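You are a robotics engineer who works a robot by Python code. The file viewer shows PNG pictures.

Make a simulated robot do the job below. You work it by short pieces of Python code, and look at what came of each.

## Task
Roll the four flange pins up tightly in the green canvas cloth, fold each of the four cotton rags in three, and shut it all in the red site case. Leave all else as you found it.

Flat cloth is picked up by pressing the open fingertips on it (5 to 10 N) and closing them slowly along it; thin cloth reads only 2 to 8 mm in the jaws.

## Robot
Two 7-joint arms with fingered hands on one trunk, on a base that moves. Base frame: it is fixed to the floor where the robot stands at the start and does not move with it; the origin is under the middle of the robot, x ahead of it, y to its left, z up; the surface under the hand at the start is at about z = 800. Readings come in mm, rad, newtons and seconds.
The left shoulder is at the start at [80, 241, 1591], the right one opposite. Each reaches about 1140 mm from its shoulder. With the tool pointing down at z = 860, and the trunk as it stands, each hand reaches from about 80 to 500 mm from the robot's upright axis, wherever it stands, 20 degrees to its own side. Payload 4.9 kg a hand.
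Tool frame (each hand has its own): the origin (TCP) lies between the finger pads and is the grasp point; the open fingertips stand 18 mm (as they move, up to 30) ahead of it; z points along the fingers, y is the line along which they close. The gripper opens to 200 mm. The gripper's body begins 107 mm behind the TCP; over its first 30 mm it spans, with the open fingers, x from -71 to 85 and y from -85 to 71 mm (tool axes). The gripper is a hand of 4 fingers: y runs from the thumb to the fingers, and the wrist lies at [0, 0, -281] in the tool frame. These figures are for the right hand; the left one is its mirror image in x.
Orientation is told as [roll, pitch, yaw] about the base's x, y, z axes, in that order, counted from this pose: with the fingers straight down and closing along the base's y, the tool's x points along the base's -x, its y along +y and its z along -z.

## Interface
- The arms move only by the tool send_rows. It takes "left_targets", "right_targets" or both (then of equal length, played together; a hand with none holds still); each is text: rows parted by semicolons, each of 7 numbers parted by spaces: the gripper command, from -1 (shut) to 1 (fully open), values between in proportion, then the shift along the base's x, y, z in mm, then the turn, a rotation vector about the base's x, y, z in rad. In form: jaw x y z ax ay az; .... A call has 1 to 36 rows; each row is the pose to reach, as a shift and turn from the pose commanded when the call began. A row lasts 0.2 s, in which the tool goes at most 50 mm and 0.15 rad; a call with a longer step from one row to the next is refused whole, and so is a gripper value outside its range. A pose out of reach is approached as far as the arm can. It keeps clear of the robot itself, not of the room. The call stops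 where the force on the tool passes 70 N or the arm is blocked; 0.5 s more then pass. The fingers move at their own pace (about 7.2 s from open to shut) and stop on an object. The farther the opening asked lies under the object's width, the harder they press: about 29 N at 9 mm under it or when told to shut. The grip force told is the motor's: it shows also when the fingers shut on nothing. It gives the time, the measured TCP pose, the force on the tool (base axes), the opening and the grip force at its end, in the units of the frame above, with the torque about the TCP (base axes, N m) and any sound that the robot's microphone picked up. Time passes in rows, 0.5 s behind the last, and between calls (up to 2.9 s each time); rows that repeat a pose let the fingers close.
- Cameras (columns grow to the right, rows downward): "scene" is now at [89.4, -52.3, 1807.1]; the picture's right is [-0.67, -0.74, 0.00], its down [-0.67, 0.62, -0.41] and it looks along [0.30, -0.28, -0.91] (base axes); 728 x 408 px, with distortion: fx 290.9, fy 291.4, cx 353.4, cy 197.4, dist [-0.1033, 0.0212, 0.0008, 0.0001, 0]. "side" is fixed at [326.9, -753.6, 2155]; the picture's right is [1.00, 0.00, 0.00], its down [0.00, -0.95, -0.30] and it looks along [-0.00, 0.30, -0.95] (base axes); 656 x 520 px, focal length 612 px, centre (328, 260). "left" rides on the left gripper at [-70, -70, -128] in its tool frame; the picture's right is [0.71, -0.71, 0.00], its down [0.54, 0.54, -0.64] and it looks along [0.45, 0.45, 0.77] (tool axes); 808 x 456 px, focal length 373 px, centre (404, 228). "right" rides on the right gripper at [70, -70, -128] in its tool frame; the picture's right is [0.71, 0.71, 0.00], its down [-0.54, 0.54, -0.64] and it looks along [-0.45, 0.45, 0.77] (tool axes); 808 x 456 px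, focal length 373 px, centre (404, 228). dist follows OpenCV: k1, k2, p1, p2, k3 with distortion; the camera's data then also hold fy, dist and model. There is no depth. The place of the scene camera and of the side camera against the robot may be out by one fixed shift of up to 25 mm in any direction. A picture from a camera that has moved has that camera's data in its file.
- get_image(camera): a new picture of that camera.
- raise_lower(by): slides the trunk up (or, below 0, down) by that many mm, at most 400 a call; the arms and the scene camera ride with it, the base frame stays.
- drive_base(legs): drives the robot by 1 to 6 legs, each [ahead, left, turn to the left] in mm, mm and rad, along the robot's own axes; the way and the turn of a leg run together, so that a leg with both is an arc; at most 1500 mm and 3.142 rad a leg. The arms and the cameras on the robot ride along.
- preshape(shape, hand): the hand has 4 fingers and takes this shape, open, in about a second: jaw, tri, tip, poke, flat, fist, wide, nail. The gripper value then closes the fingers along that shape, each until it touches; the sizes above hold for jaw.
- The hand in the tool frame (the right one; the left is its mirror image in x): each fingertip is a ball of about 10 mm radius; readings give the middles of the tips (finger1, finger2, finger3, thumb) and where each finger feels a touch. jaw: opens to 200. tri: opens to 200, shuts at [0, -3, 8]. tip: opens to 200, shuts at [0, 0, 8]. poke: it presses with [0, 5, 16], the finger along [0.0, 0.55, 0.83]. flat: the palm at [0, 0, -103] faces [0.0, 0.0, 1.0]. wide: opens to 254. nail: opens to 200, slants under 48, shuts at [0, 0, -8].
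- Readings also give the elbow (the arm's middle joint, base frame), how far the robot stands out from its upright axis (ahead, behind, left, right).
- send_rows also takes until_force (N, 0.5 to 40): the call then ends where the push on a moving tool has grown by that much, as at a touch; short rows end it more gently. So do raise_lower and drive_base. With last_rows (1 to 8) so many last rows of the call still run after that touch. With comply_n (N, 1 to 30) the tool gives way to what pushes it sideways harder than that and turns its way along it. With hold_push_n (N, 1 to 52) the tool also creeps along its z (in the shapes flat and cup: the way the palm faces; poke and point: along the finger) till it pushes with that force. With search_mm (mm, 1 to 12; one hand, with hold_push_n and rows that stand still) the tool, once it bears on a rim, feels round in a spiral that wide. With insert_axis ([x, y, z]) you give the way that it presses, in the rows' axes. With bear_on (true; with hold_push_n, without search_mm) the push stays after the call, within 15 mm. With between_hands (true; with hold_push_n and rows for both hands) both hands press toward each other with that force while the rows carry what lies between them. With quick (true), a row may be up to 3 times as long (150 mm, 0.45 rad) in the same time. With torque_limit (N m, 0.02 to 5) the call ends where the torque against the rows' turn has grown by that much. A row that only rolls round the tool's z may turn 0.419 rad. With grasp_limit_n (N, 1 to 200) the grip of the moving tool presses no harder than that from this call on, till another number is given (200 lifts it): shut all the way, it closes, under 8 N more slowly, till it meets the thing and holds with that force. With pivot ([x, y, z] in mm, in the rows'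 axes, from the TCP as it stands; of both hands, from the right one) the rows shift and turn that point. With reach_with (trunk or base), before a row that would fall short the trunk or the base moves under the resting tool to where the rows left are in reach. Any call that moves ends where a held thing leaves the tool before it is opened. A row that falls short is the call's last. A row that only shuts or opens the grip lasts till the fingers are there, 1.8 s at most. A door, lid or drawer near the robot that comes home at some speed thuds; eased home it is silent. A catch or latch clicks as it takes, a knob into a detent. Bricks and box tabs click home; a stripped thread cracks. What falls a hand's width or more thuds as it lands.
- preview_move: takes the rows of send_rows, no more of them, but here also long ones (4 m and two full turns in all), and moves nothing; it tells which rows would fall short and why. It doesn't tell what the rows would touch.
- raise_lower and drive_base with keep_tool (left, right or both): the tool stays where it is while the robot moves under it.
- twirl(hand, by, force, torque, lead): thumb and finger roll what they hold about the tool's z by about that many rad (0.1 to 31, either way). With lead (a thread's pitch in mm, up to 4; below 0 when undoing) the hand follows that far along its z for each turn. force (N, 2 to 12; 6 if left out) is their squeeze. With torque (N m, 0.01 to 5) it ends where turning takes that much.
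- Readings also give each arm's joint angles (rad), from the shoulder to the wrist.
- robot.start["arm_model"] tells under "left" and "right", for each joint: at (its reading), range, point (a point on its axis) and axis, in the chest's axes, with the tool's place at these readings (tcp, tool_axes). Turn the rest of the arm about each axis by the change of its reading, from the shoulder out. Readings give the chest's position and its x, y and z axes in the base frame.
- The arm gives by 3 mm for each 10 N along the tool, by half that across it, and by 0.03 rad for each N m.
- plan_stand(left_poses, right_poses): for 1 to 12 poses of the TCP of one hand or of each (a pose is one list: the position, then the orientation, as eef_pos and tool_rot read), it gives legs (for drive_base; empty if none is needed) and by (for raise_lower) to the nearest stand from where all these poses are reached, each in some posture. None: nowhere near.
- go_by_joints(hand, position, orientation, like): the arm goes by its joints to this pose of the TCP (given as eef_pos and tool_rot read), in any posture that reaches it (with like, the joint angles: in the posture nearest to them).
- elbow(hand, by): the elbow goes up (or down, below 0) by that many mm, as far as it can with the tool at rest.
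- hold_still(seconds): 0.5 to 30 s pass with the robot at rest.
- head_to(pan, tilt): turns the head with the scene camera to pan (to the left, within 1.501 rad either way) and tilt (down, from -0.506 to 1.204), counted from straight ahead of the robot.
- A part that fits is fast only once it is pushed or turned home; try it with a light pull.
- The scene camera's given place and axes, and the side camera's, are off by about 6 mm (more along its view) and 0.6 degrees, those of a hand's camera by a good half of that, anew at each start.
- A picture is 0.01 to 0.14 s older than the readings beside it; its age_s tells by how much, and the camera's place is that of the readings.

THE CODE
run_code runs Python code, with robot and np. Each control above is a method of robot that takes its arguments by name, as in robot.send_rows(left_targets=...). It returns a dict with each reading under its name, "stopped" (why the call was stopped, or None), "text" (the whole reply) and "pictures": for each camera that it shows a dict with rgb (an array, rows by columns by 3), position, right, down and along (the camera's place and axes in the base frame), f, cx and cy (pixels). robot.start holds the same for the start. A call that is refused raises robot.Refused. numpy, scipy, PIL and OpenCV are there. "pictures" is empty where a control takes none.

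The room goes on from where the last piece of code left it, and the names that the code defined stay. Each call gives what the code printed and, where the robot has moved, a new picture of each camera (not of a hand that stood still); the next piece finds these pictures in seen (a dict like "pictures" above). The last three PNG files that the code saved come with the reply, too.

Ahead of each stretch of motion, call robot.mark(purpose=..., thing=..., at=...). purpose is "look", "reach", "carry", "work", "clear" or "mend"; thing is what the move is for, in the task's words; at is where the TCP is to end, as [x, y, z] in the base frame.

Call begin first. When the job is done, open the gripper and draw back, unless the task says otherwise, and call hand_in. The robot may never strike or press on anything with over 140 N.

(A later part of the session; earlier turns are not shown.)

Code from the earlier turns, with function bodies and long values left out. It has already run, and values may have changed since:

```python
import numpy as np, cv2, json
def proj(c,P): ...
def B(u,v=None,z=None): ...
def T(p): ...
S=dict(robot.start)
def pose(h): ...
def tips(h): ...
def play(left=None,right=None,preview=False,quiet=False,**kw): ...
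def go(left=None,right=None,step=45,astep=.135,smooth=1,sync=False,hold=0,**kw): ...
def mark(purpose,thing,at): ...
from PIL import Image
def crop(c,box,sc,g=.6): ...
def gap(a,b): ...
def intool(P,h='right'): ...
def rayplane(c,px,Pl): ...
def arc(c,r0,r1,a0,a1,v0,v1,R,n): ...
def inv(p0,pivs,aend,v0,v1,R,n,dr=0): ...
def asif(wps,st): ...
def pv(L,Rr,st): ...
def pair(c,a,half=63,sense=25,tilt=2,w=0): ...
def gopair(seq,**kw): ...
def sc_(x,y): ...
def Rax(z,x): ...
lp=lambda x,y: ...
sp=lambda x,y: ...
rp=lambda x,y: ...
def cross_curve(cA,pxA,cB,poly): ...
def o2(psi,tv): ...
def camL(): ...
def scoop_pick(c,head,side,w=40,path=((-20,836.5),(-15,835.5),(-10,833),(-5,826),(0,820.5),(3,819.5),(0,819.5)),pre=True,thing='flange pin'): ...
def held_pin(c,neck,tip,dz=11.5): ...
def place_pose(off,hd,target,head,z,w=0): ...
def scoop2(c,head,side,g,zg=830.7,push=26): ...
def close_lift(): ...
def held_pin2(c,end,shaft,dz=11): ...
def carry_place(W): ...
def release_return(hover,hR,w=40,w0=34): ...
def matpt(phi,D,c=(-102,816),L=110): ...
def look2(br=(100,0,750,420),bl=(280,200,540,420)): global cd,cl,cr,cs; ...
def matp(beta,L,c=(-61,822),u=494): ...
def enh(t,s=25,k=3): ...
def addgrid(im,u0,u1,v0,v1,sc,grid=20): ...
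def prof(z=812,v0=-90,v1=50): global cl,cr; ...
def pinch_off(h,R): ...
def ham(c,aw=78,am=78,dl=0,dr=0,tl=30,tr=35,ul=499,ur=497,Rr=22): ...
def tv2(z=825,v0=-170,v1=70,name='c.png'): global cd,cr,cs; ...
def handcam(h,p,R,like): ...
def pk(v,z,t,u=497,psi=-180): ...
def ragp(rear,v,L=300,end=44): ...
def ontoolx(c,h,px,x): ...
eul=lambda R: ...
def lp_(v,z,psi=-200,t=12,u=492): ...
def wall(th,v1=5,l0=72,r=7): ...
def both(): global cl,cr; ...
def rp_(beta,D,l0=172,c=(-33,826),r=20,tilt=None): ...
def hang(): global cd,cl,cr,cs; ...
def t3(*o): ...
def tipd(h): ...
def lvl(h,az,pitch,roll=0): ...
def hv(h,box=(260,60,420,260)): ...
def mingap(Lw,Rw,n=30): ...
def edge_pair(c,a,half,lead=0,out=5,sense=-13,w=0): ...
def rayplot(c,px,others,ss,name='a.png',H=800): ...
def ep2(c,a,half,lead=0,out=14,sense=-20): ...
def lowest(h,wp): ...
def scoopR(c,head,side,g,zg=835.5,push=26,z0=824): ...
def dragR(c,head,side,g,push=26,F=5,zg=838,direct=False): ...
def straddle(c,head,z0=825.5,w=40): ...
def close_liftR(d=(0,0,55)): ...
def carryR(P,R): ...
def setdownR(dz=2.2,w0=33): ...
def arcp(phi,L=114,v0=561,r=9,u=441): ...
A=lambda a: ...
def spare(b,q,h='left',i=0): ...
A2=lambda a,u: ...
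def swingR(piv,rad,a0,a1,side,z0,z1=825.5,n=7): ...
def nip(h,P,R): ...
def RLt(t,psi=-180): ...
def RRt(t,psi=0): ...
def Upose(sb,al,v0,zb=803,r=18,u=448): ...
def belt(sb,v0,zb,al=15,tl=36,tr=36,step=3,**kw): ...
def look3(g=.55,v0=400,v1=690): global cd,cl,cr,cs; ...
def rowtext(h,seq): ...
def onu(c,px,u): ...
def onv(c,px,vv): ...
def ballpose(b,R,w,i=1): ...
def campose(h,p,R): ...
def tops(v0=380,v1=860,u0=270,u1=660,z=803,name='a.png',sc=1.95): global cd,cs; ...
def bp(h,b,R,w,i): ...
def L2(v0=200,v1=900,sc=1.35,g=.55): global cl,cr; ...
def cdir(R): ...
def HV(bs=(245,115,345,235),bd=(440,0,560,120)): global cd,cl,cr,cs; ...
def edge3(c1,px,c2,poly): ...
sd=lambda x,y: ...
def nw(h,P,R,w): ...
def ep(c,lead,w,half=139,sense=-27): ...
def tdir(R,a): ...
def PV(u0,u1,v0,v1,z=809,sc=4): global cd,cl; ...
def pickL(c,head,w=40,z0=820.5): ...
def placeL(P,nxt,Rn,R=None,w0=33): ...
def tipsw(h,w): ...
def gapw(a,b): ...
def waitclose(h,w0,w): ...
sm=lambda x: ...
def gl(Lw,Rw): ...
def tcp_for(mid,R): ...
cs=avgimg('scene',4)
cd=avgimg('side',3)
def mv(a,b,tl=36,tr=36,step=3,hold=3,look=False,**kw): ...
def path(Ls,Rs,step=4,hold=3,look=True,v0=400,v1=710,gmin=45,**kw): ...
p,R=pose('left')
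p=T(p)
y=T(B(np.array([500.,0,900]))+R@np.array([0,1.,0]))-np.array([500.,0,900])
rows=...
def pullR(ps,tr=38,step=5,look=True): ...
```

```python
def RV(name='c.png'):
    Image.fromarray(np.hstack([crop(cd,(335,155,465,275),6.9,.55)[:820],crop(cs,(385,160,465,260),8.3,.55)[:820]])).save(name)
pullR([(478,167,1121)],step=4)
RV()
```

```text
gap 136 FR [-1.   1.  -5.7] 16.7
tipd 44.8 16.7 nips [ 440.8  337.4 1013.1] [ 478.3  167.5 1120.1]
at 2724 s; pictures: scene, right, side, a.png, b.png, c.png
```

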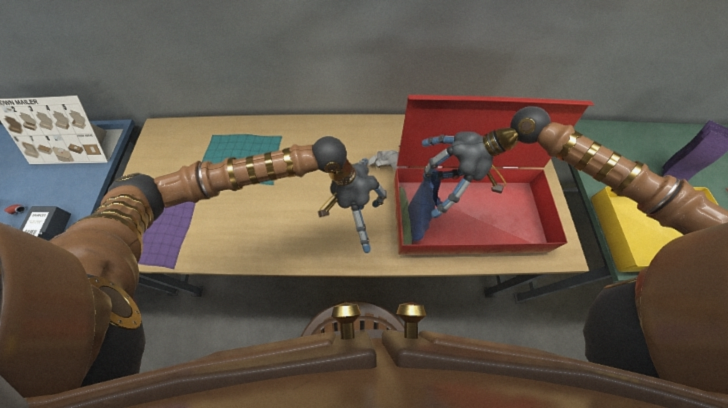

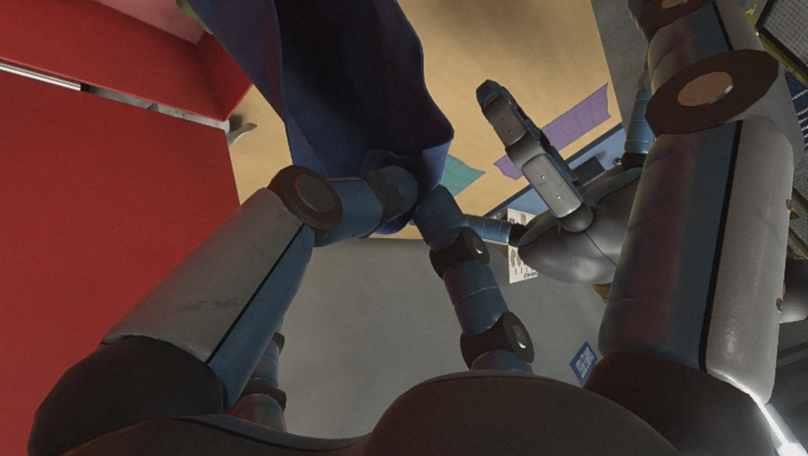

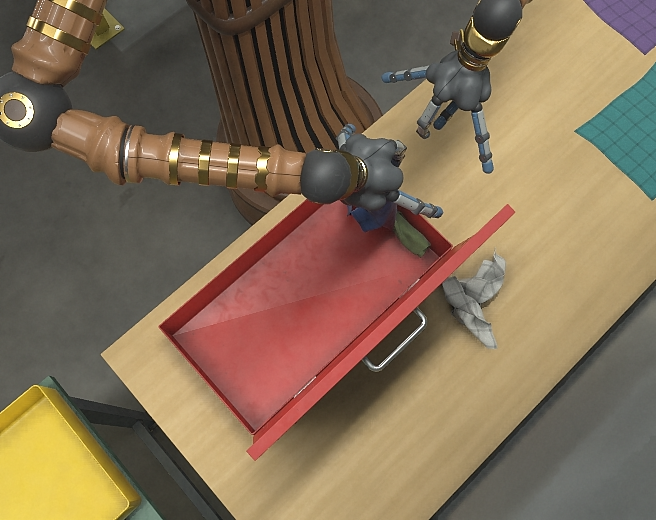

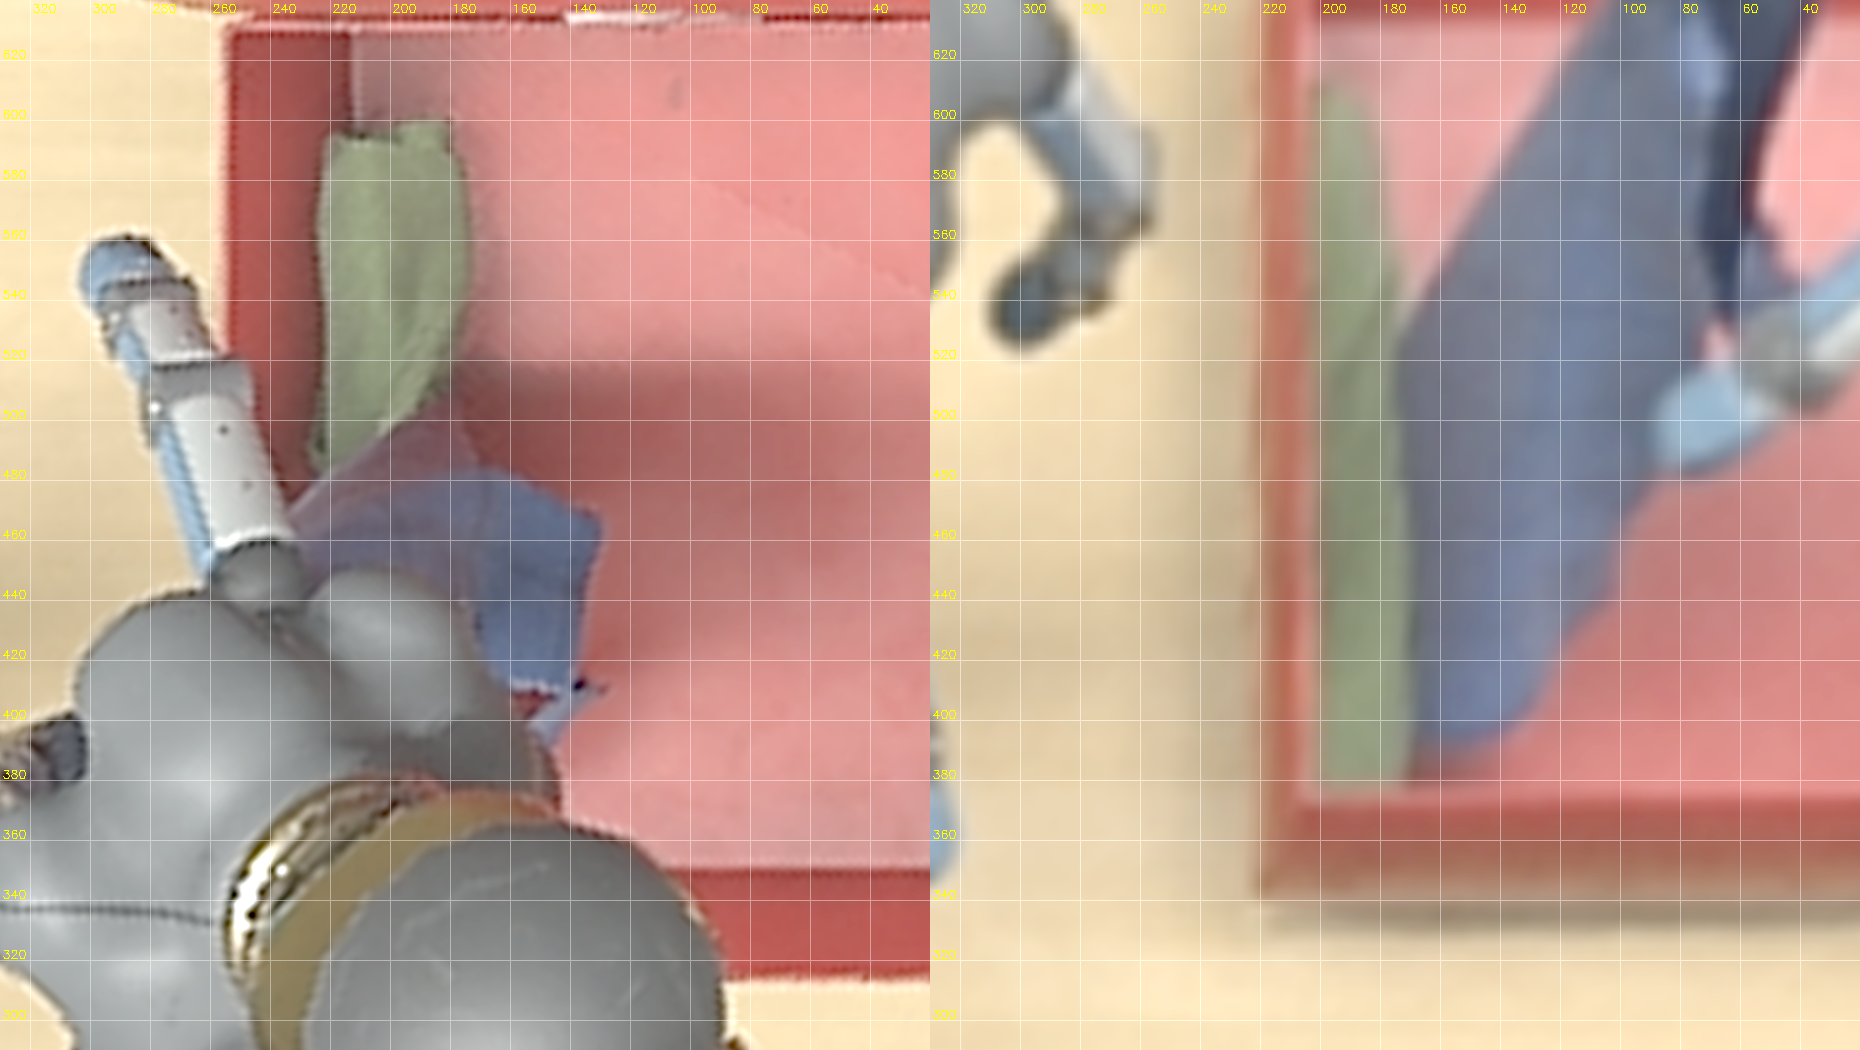

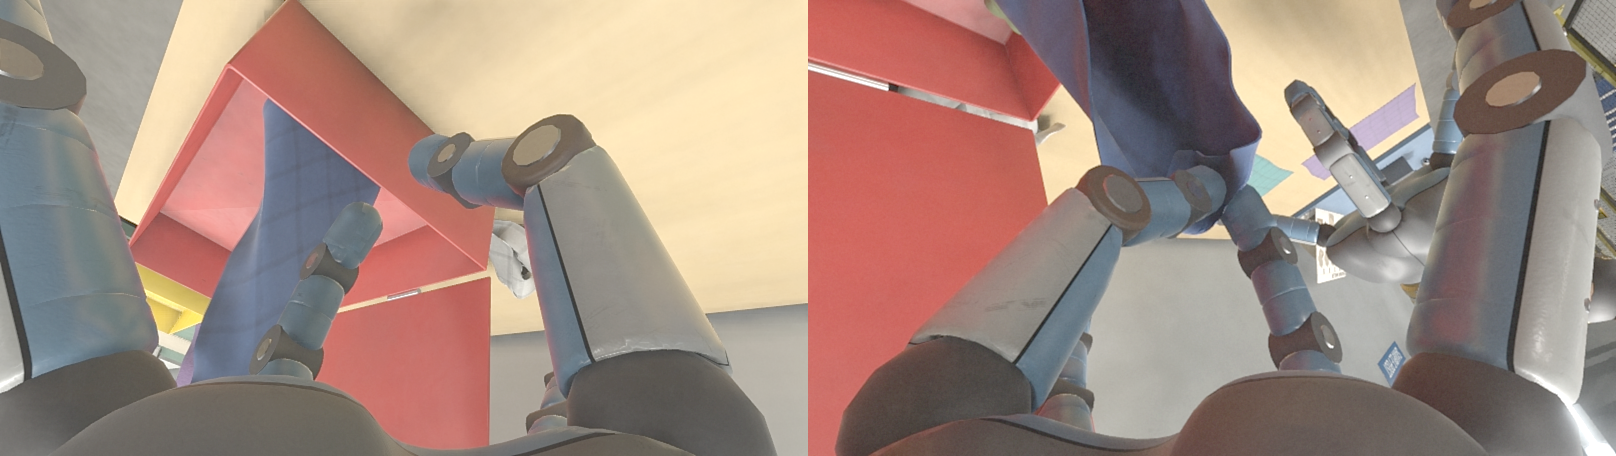

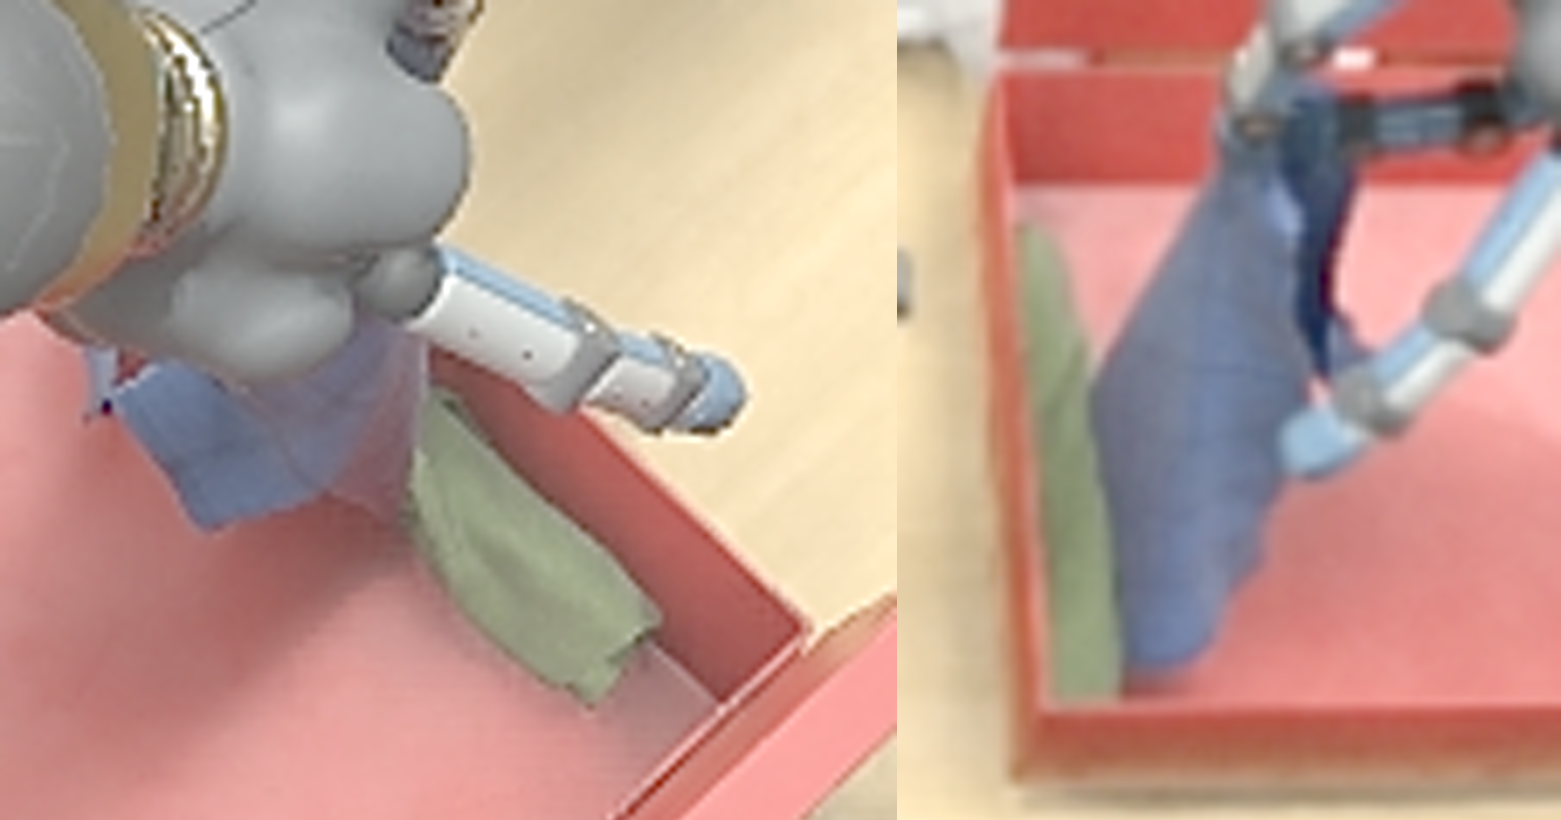

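```python
pullR([(484,182,1146)],step=4)
RV()
```

```text
gap 134 FR [ 0.8 -0.1 -6.4] 16.7
tipd 44.8 16.7 nips [ 440.8  337.4 1013.1] [ 483.8  181.6 1146.5]
at 2731 s; pictures: scene, right, side, a.png, b.png, c.png
```

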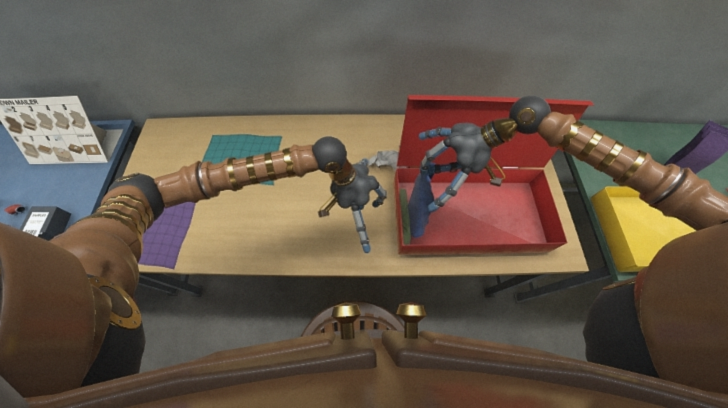

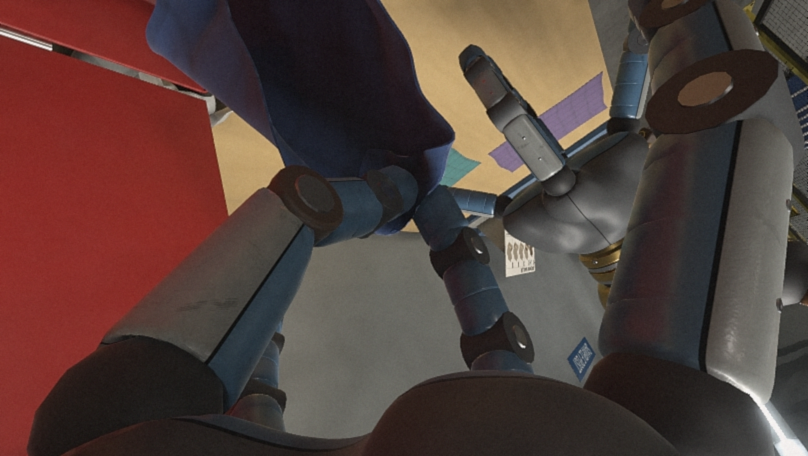

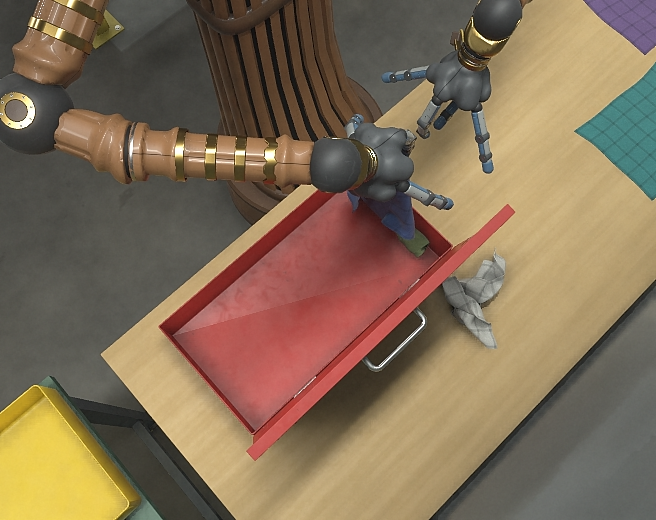

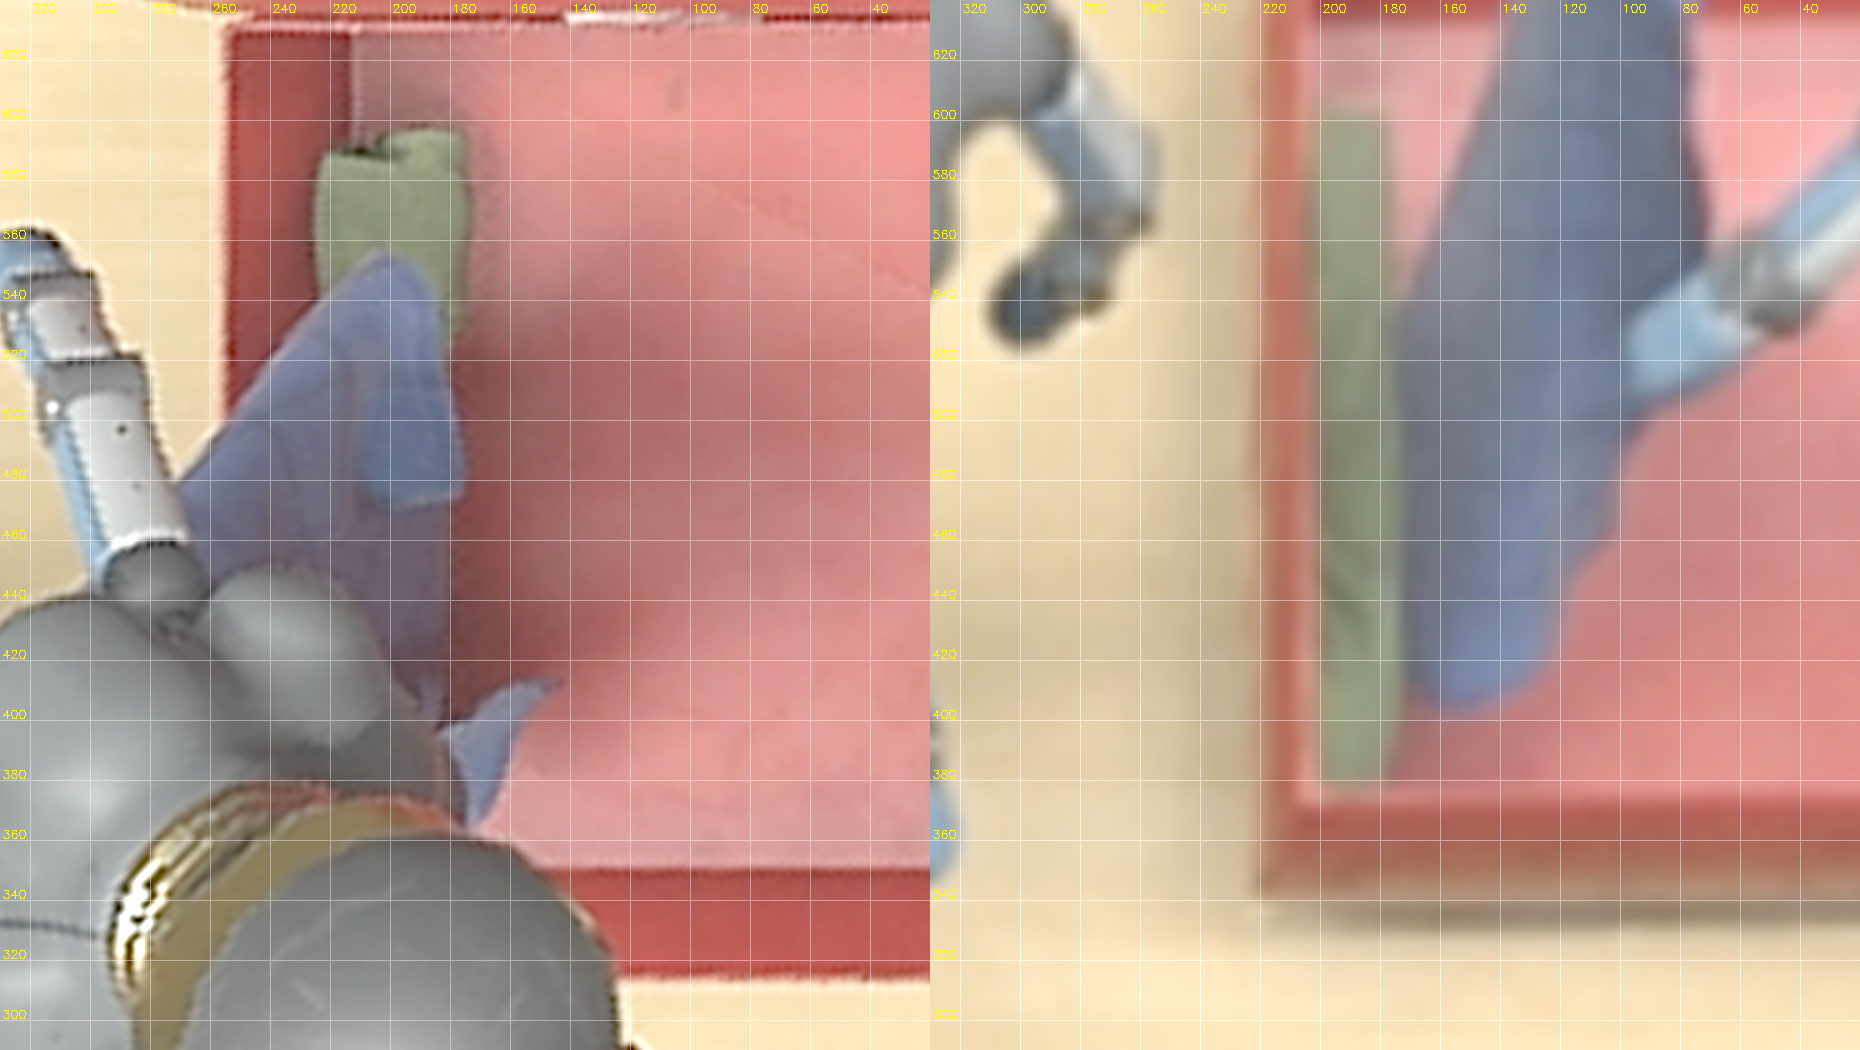

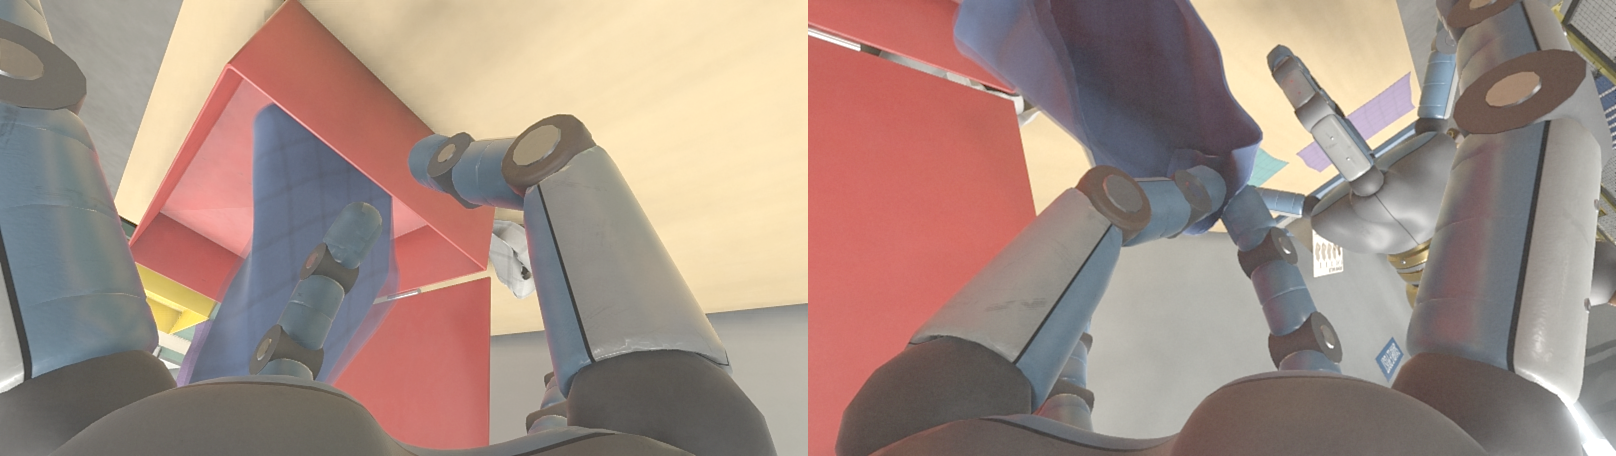

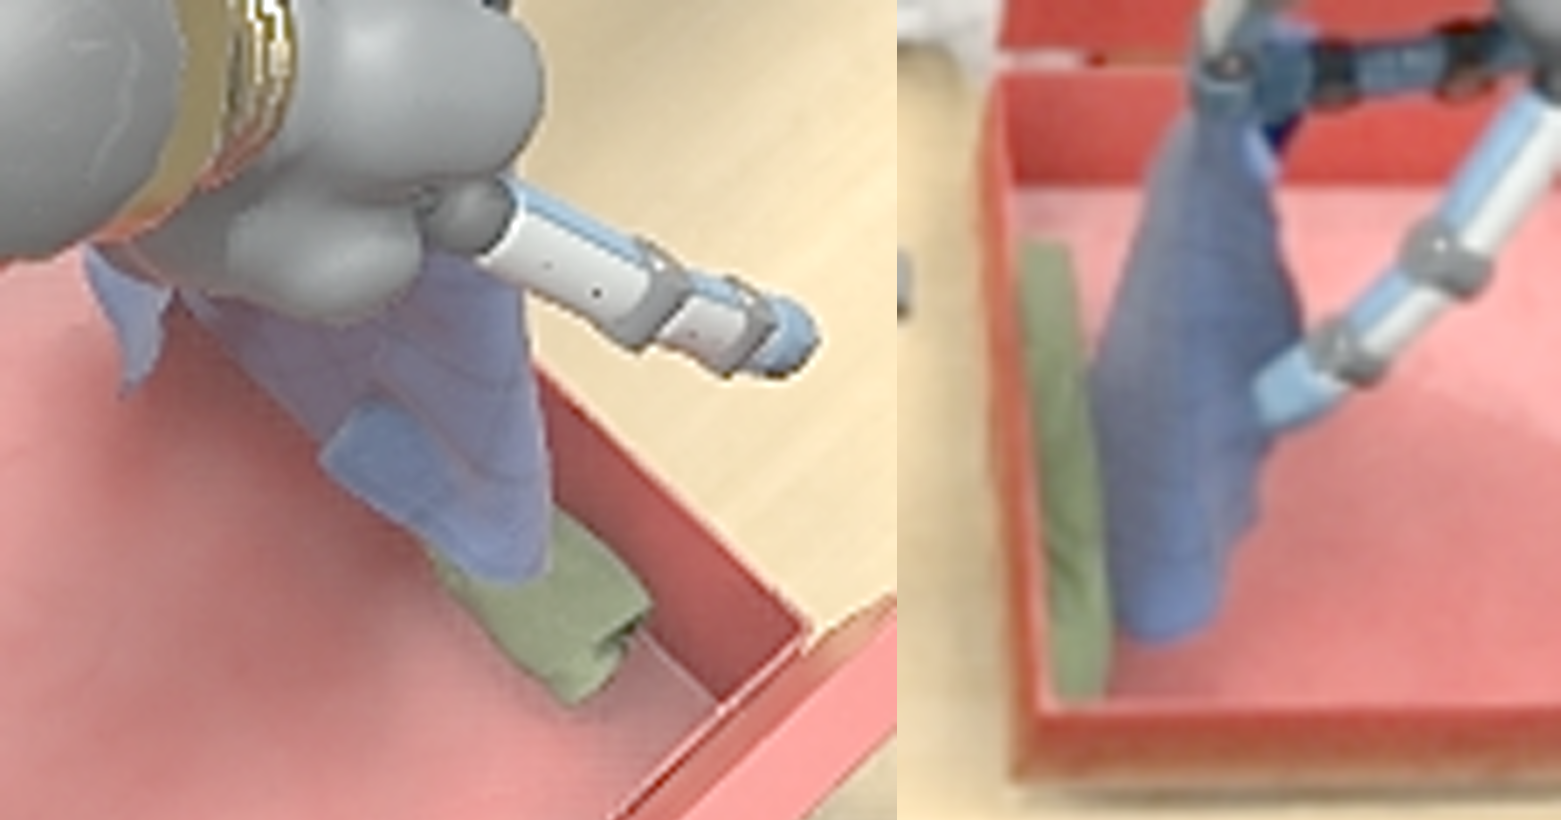

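```python
pullR([(490,178,1186)],step=4)
RV()
```

```text
gap 156 FR [-1.   0.3 -5.3] 16.7
tipd 44.8 16.7 nips [ 440.7  337.4 1013.1] [ 489.3  178.2 1186.1]
at 2736 s; pictures: scene, right, side, a.png, b.png, c.png
```

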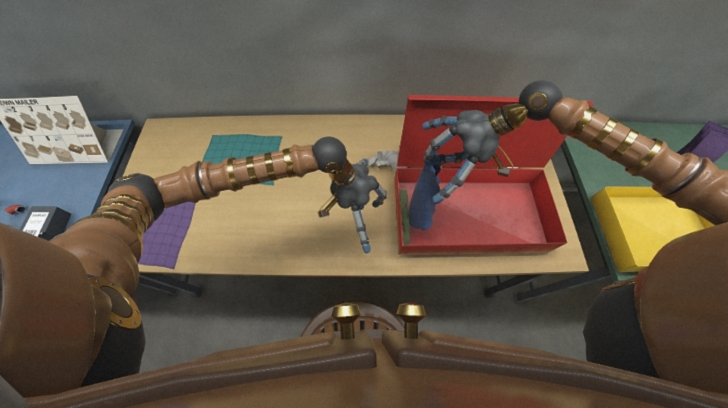

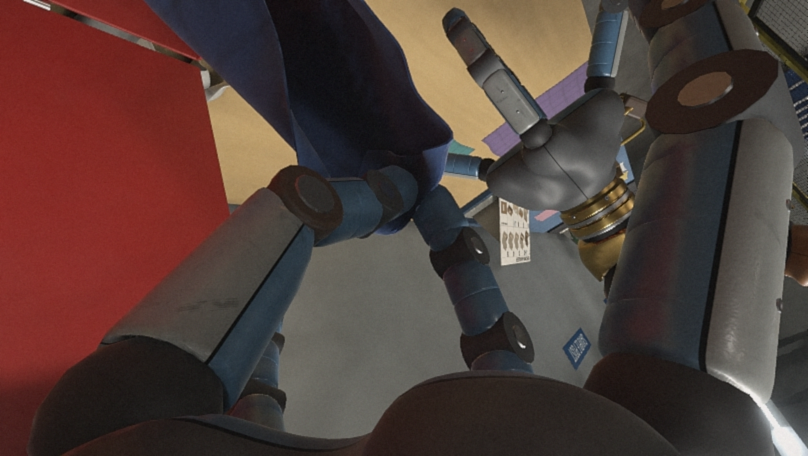

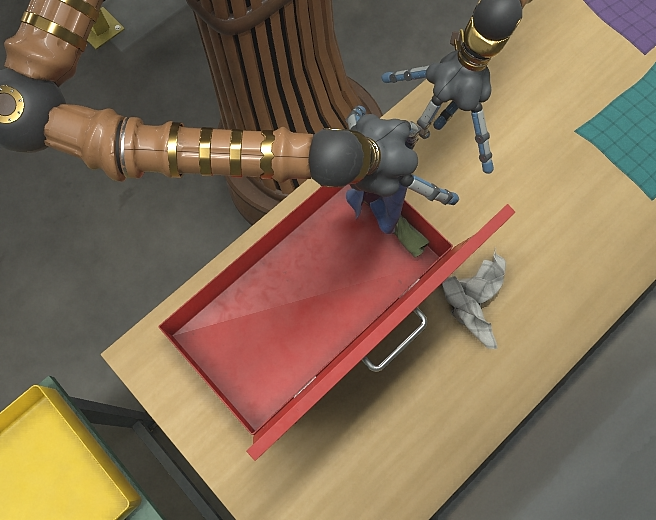

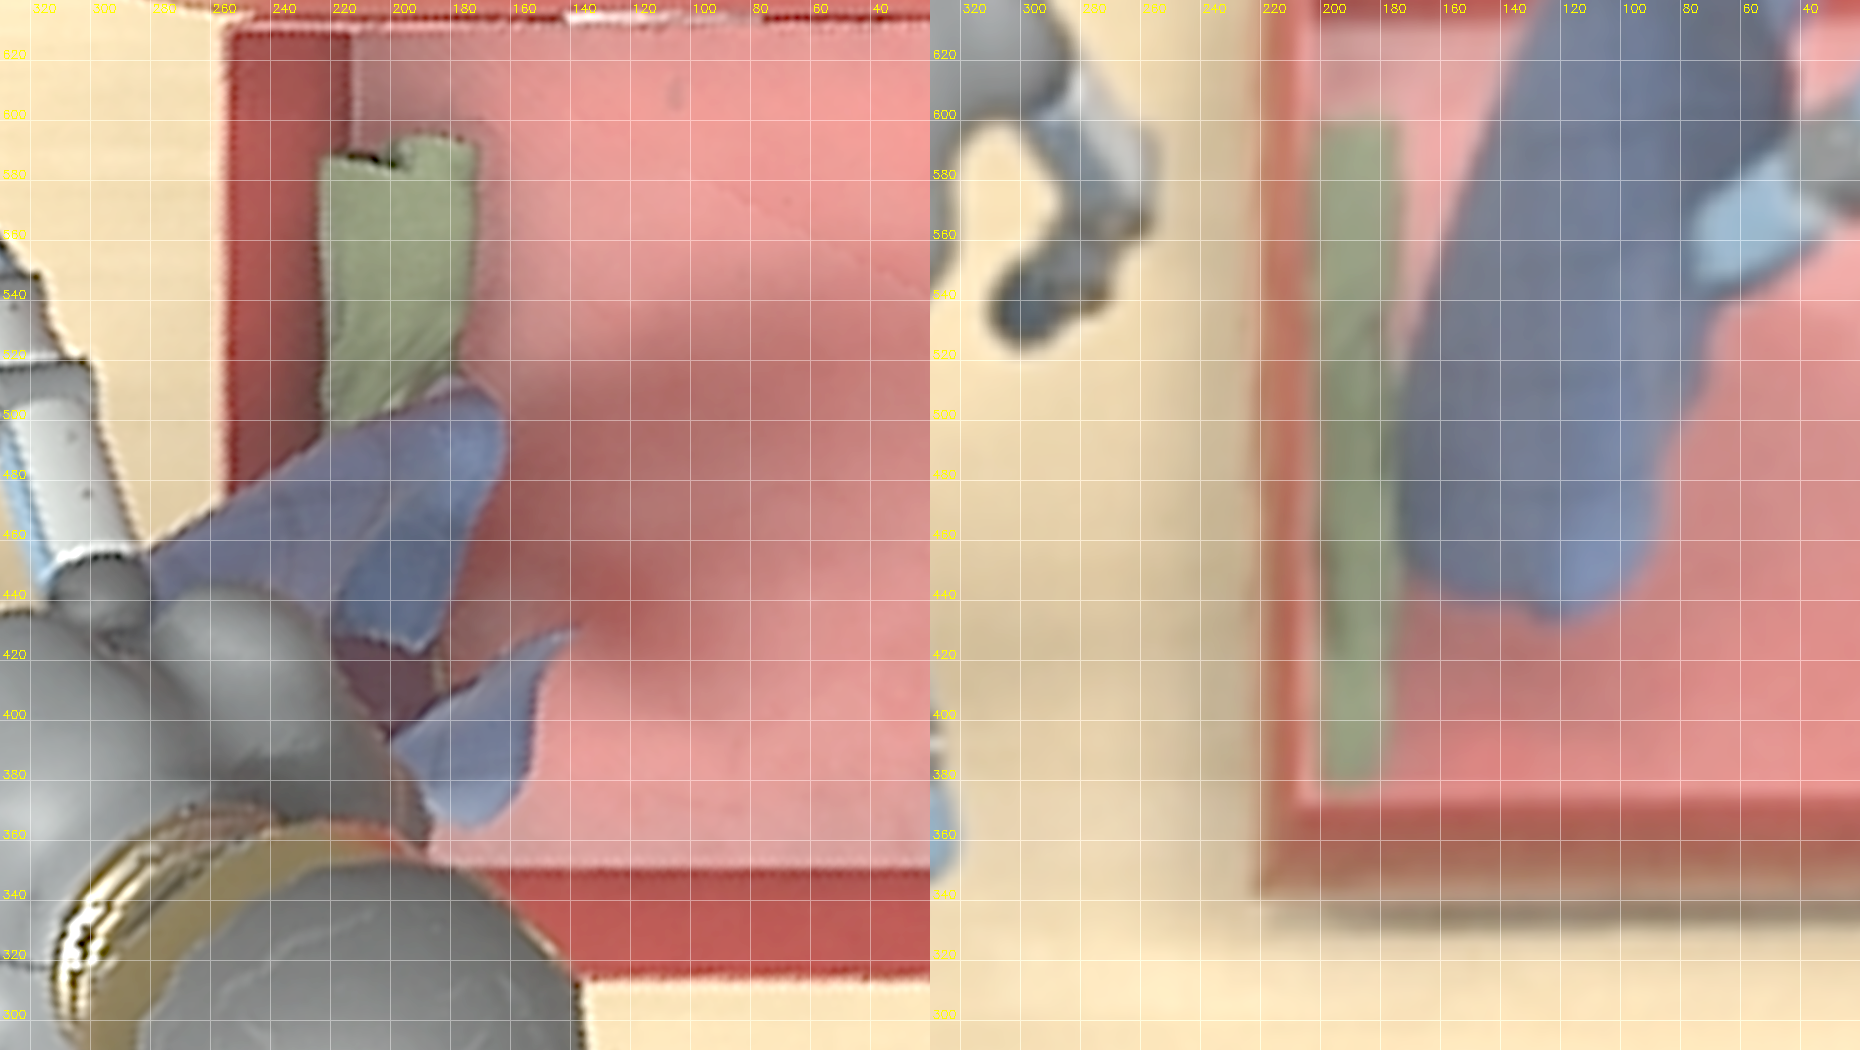

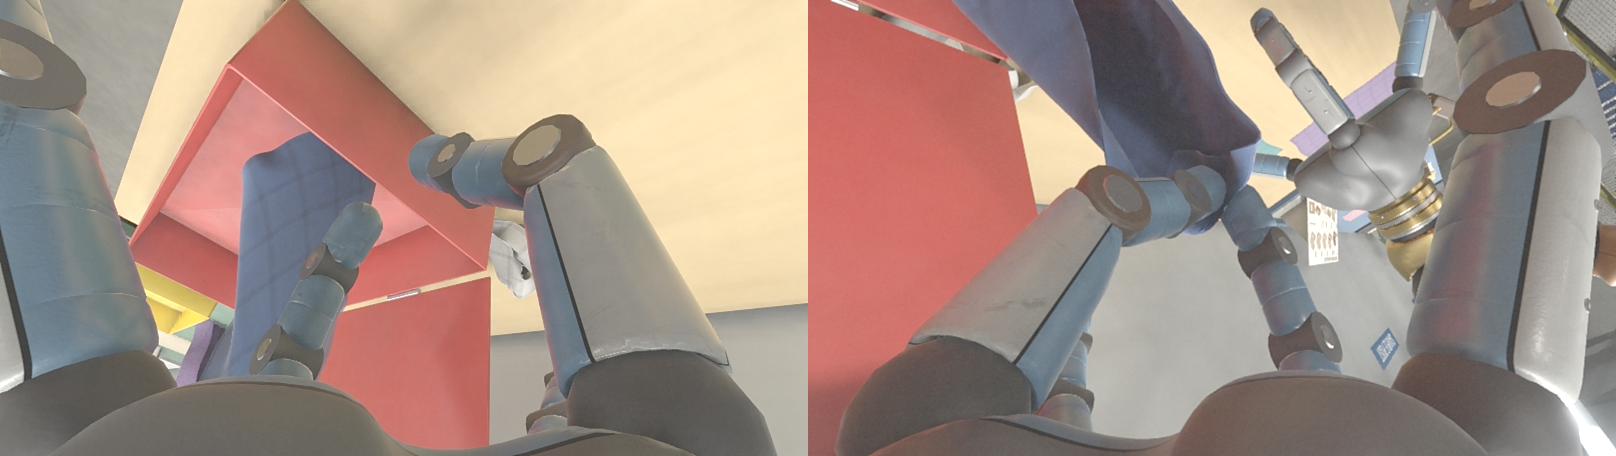

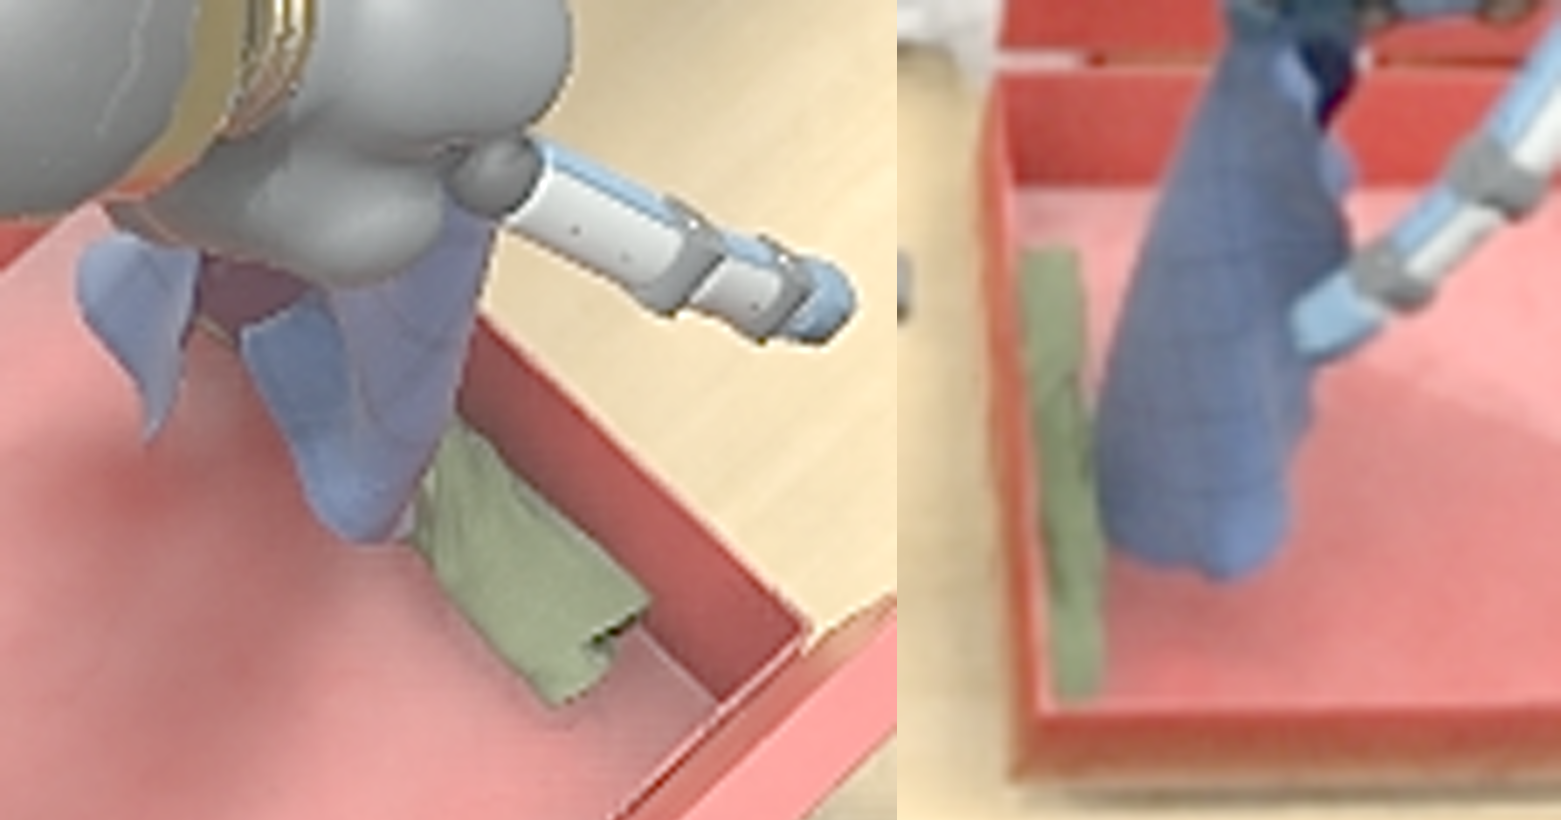

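```python
pullR([(488,176,1221)],step=4)
RV()
```

```text
gap 172 FR [ 0.6  0.3 -1.2] 16.7
tipd 44.8 16.7 nips [ 440.7  337.4 1013.1] [ 488.4  175.4 1221.1]
at 2741 s; pictures: scene, right, side, a.png, b.png, c.png
```

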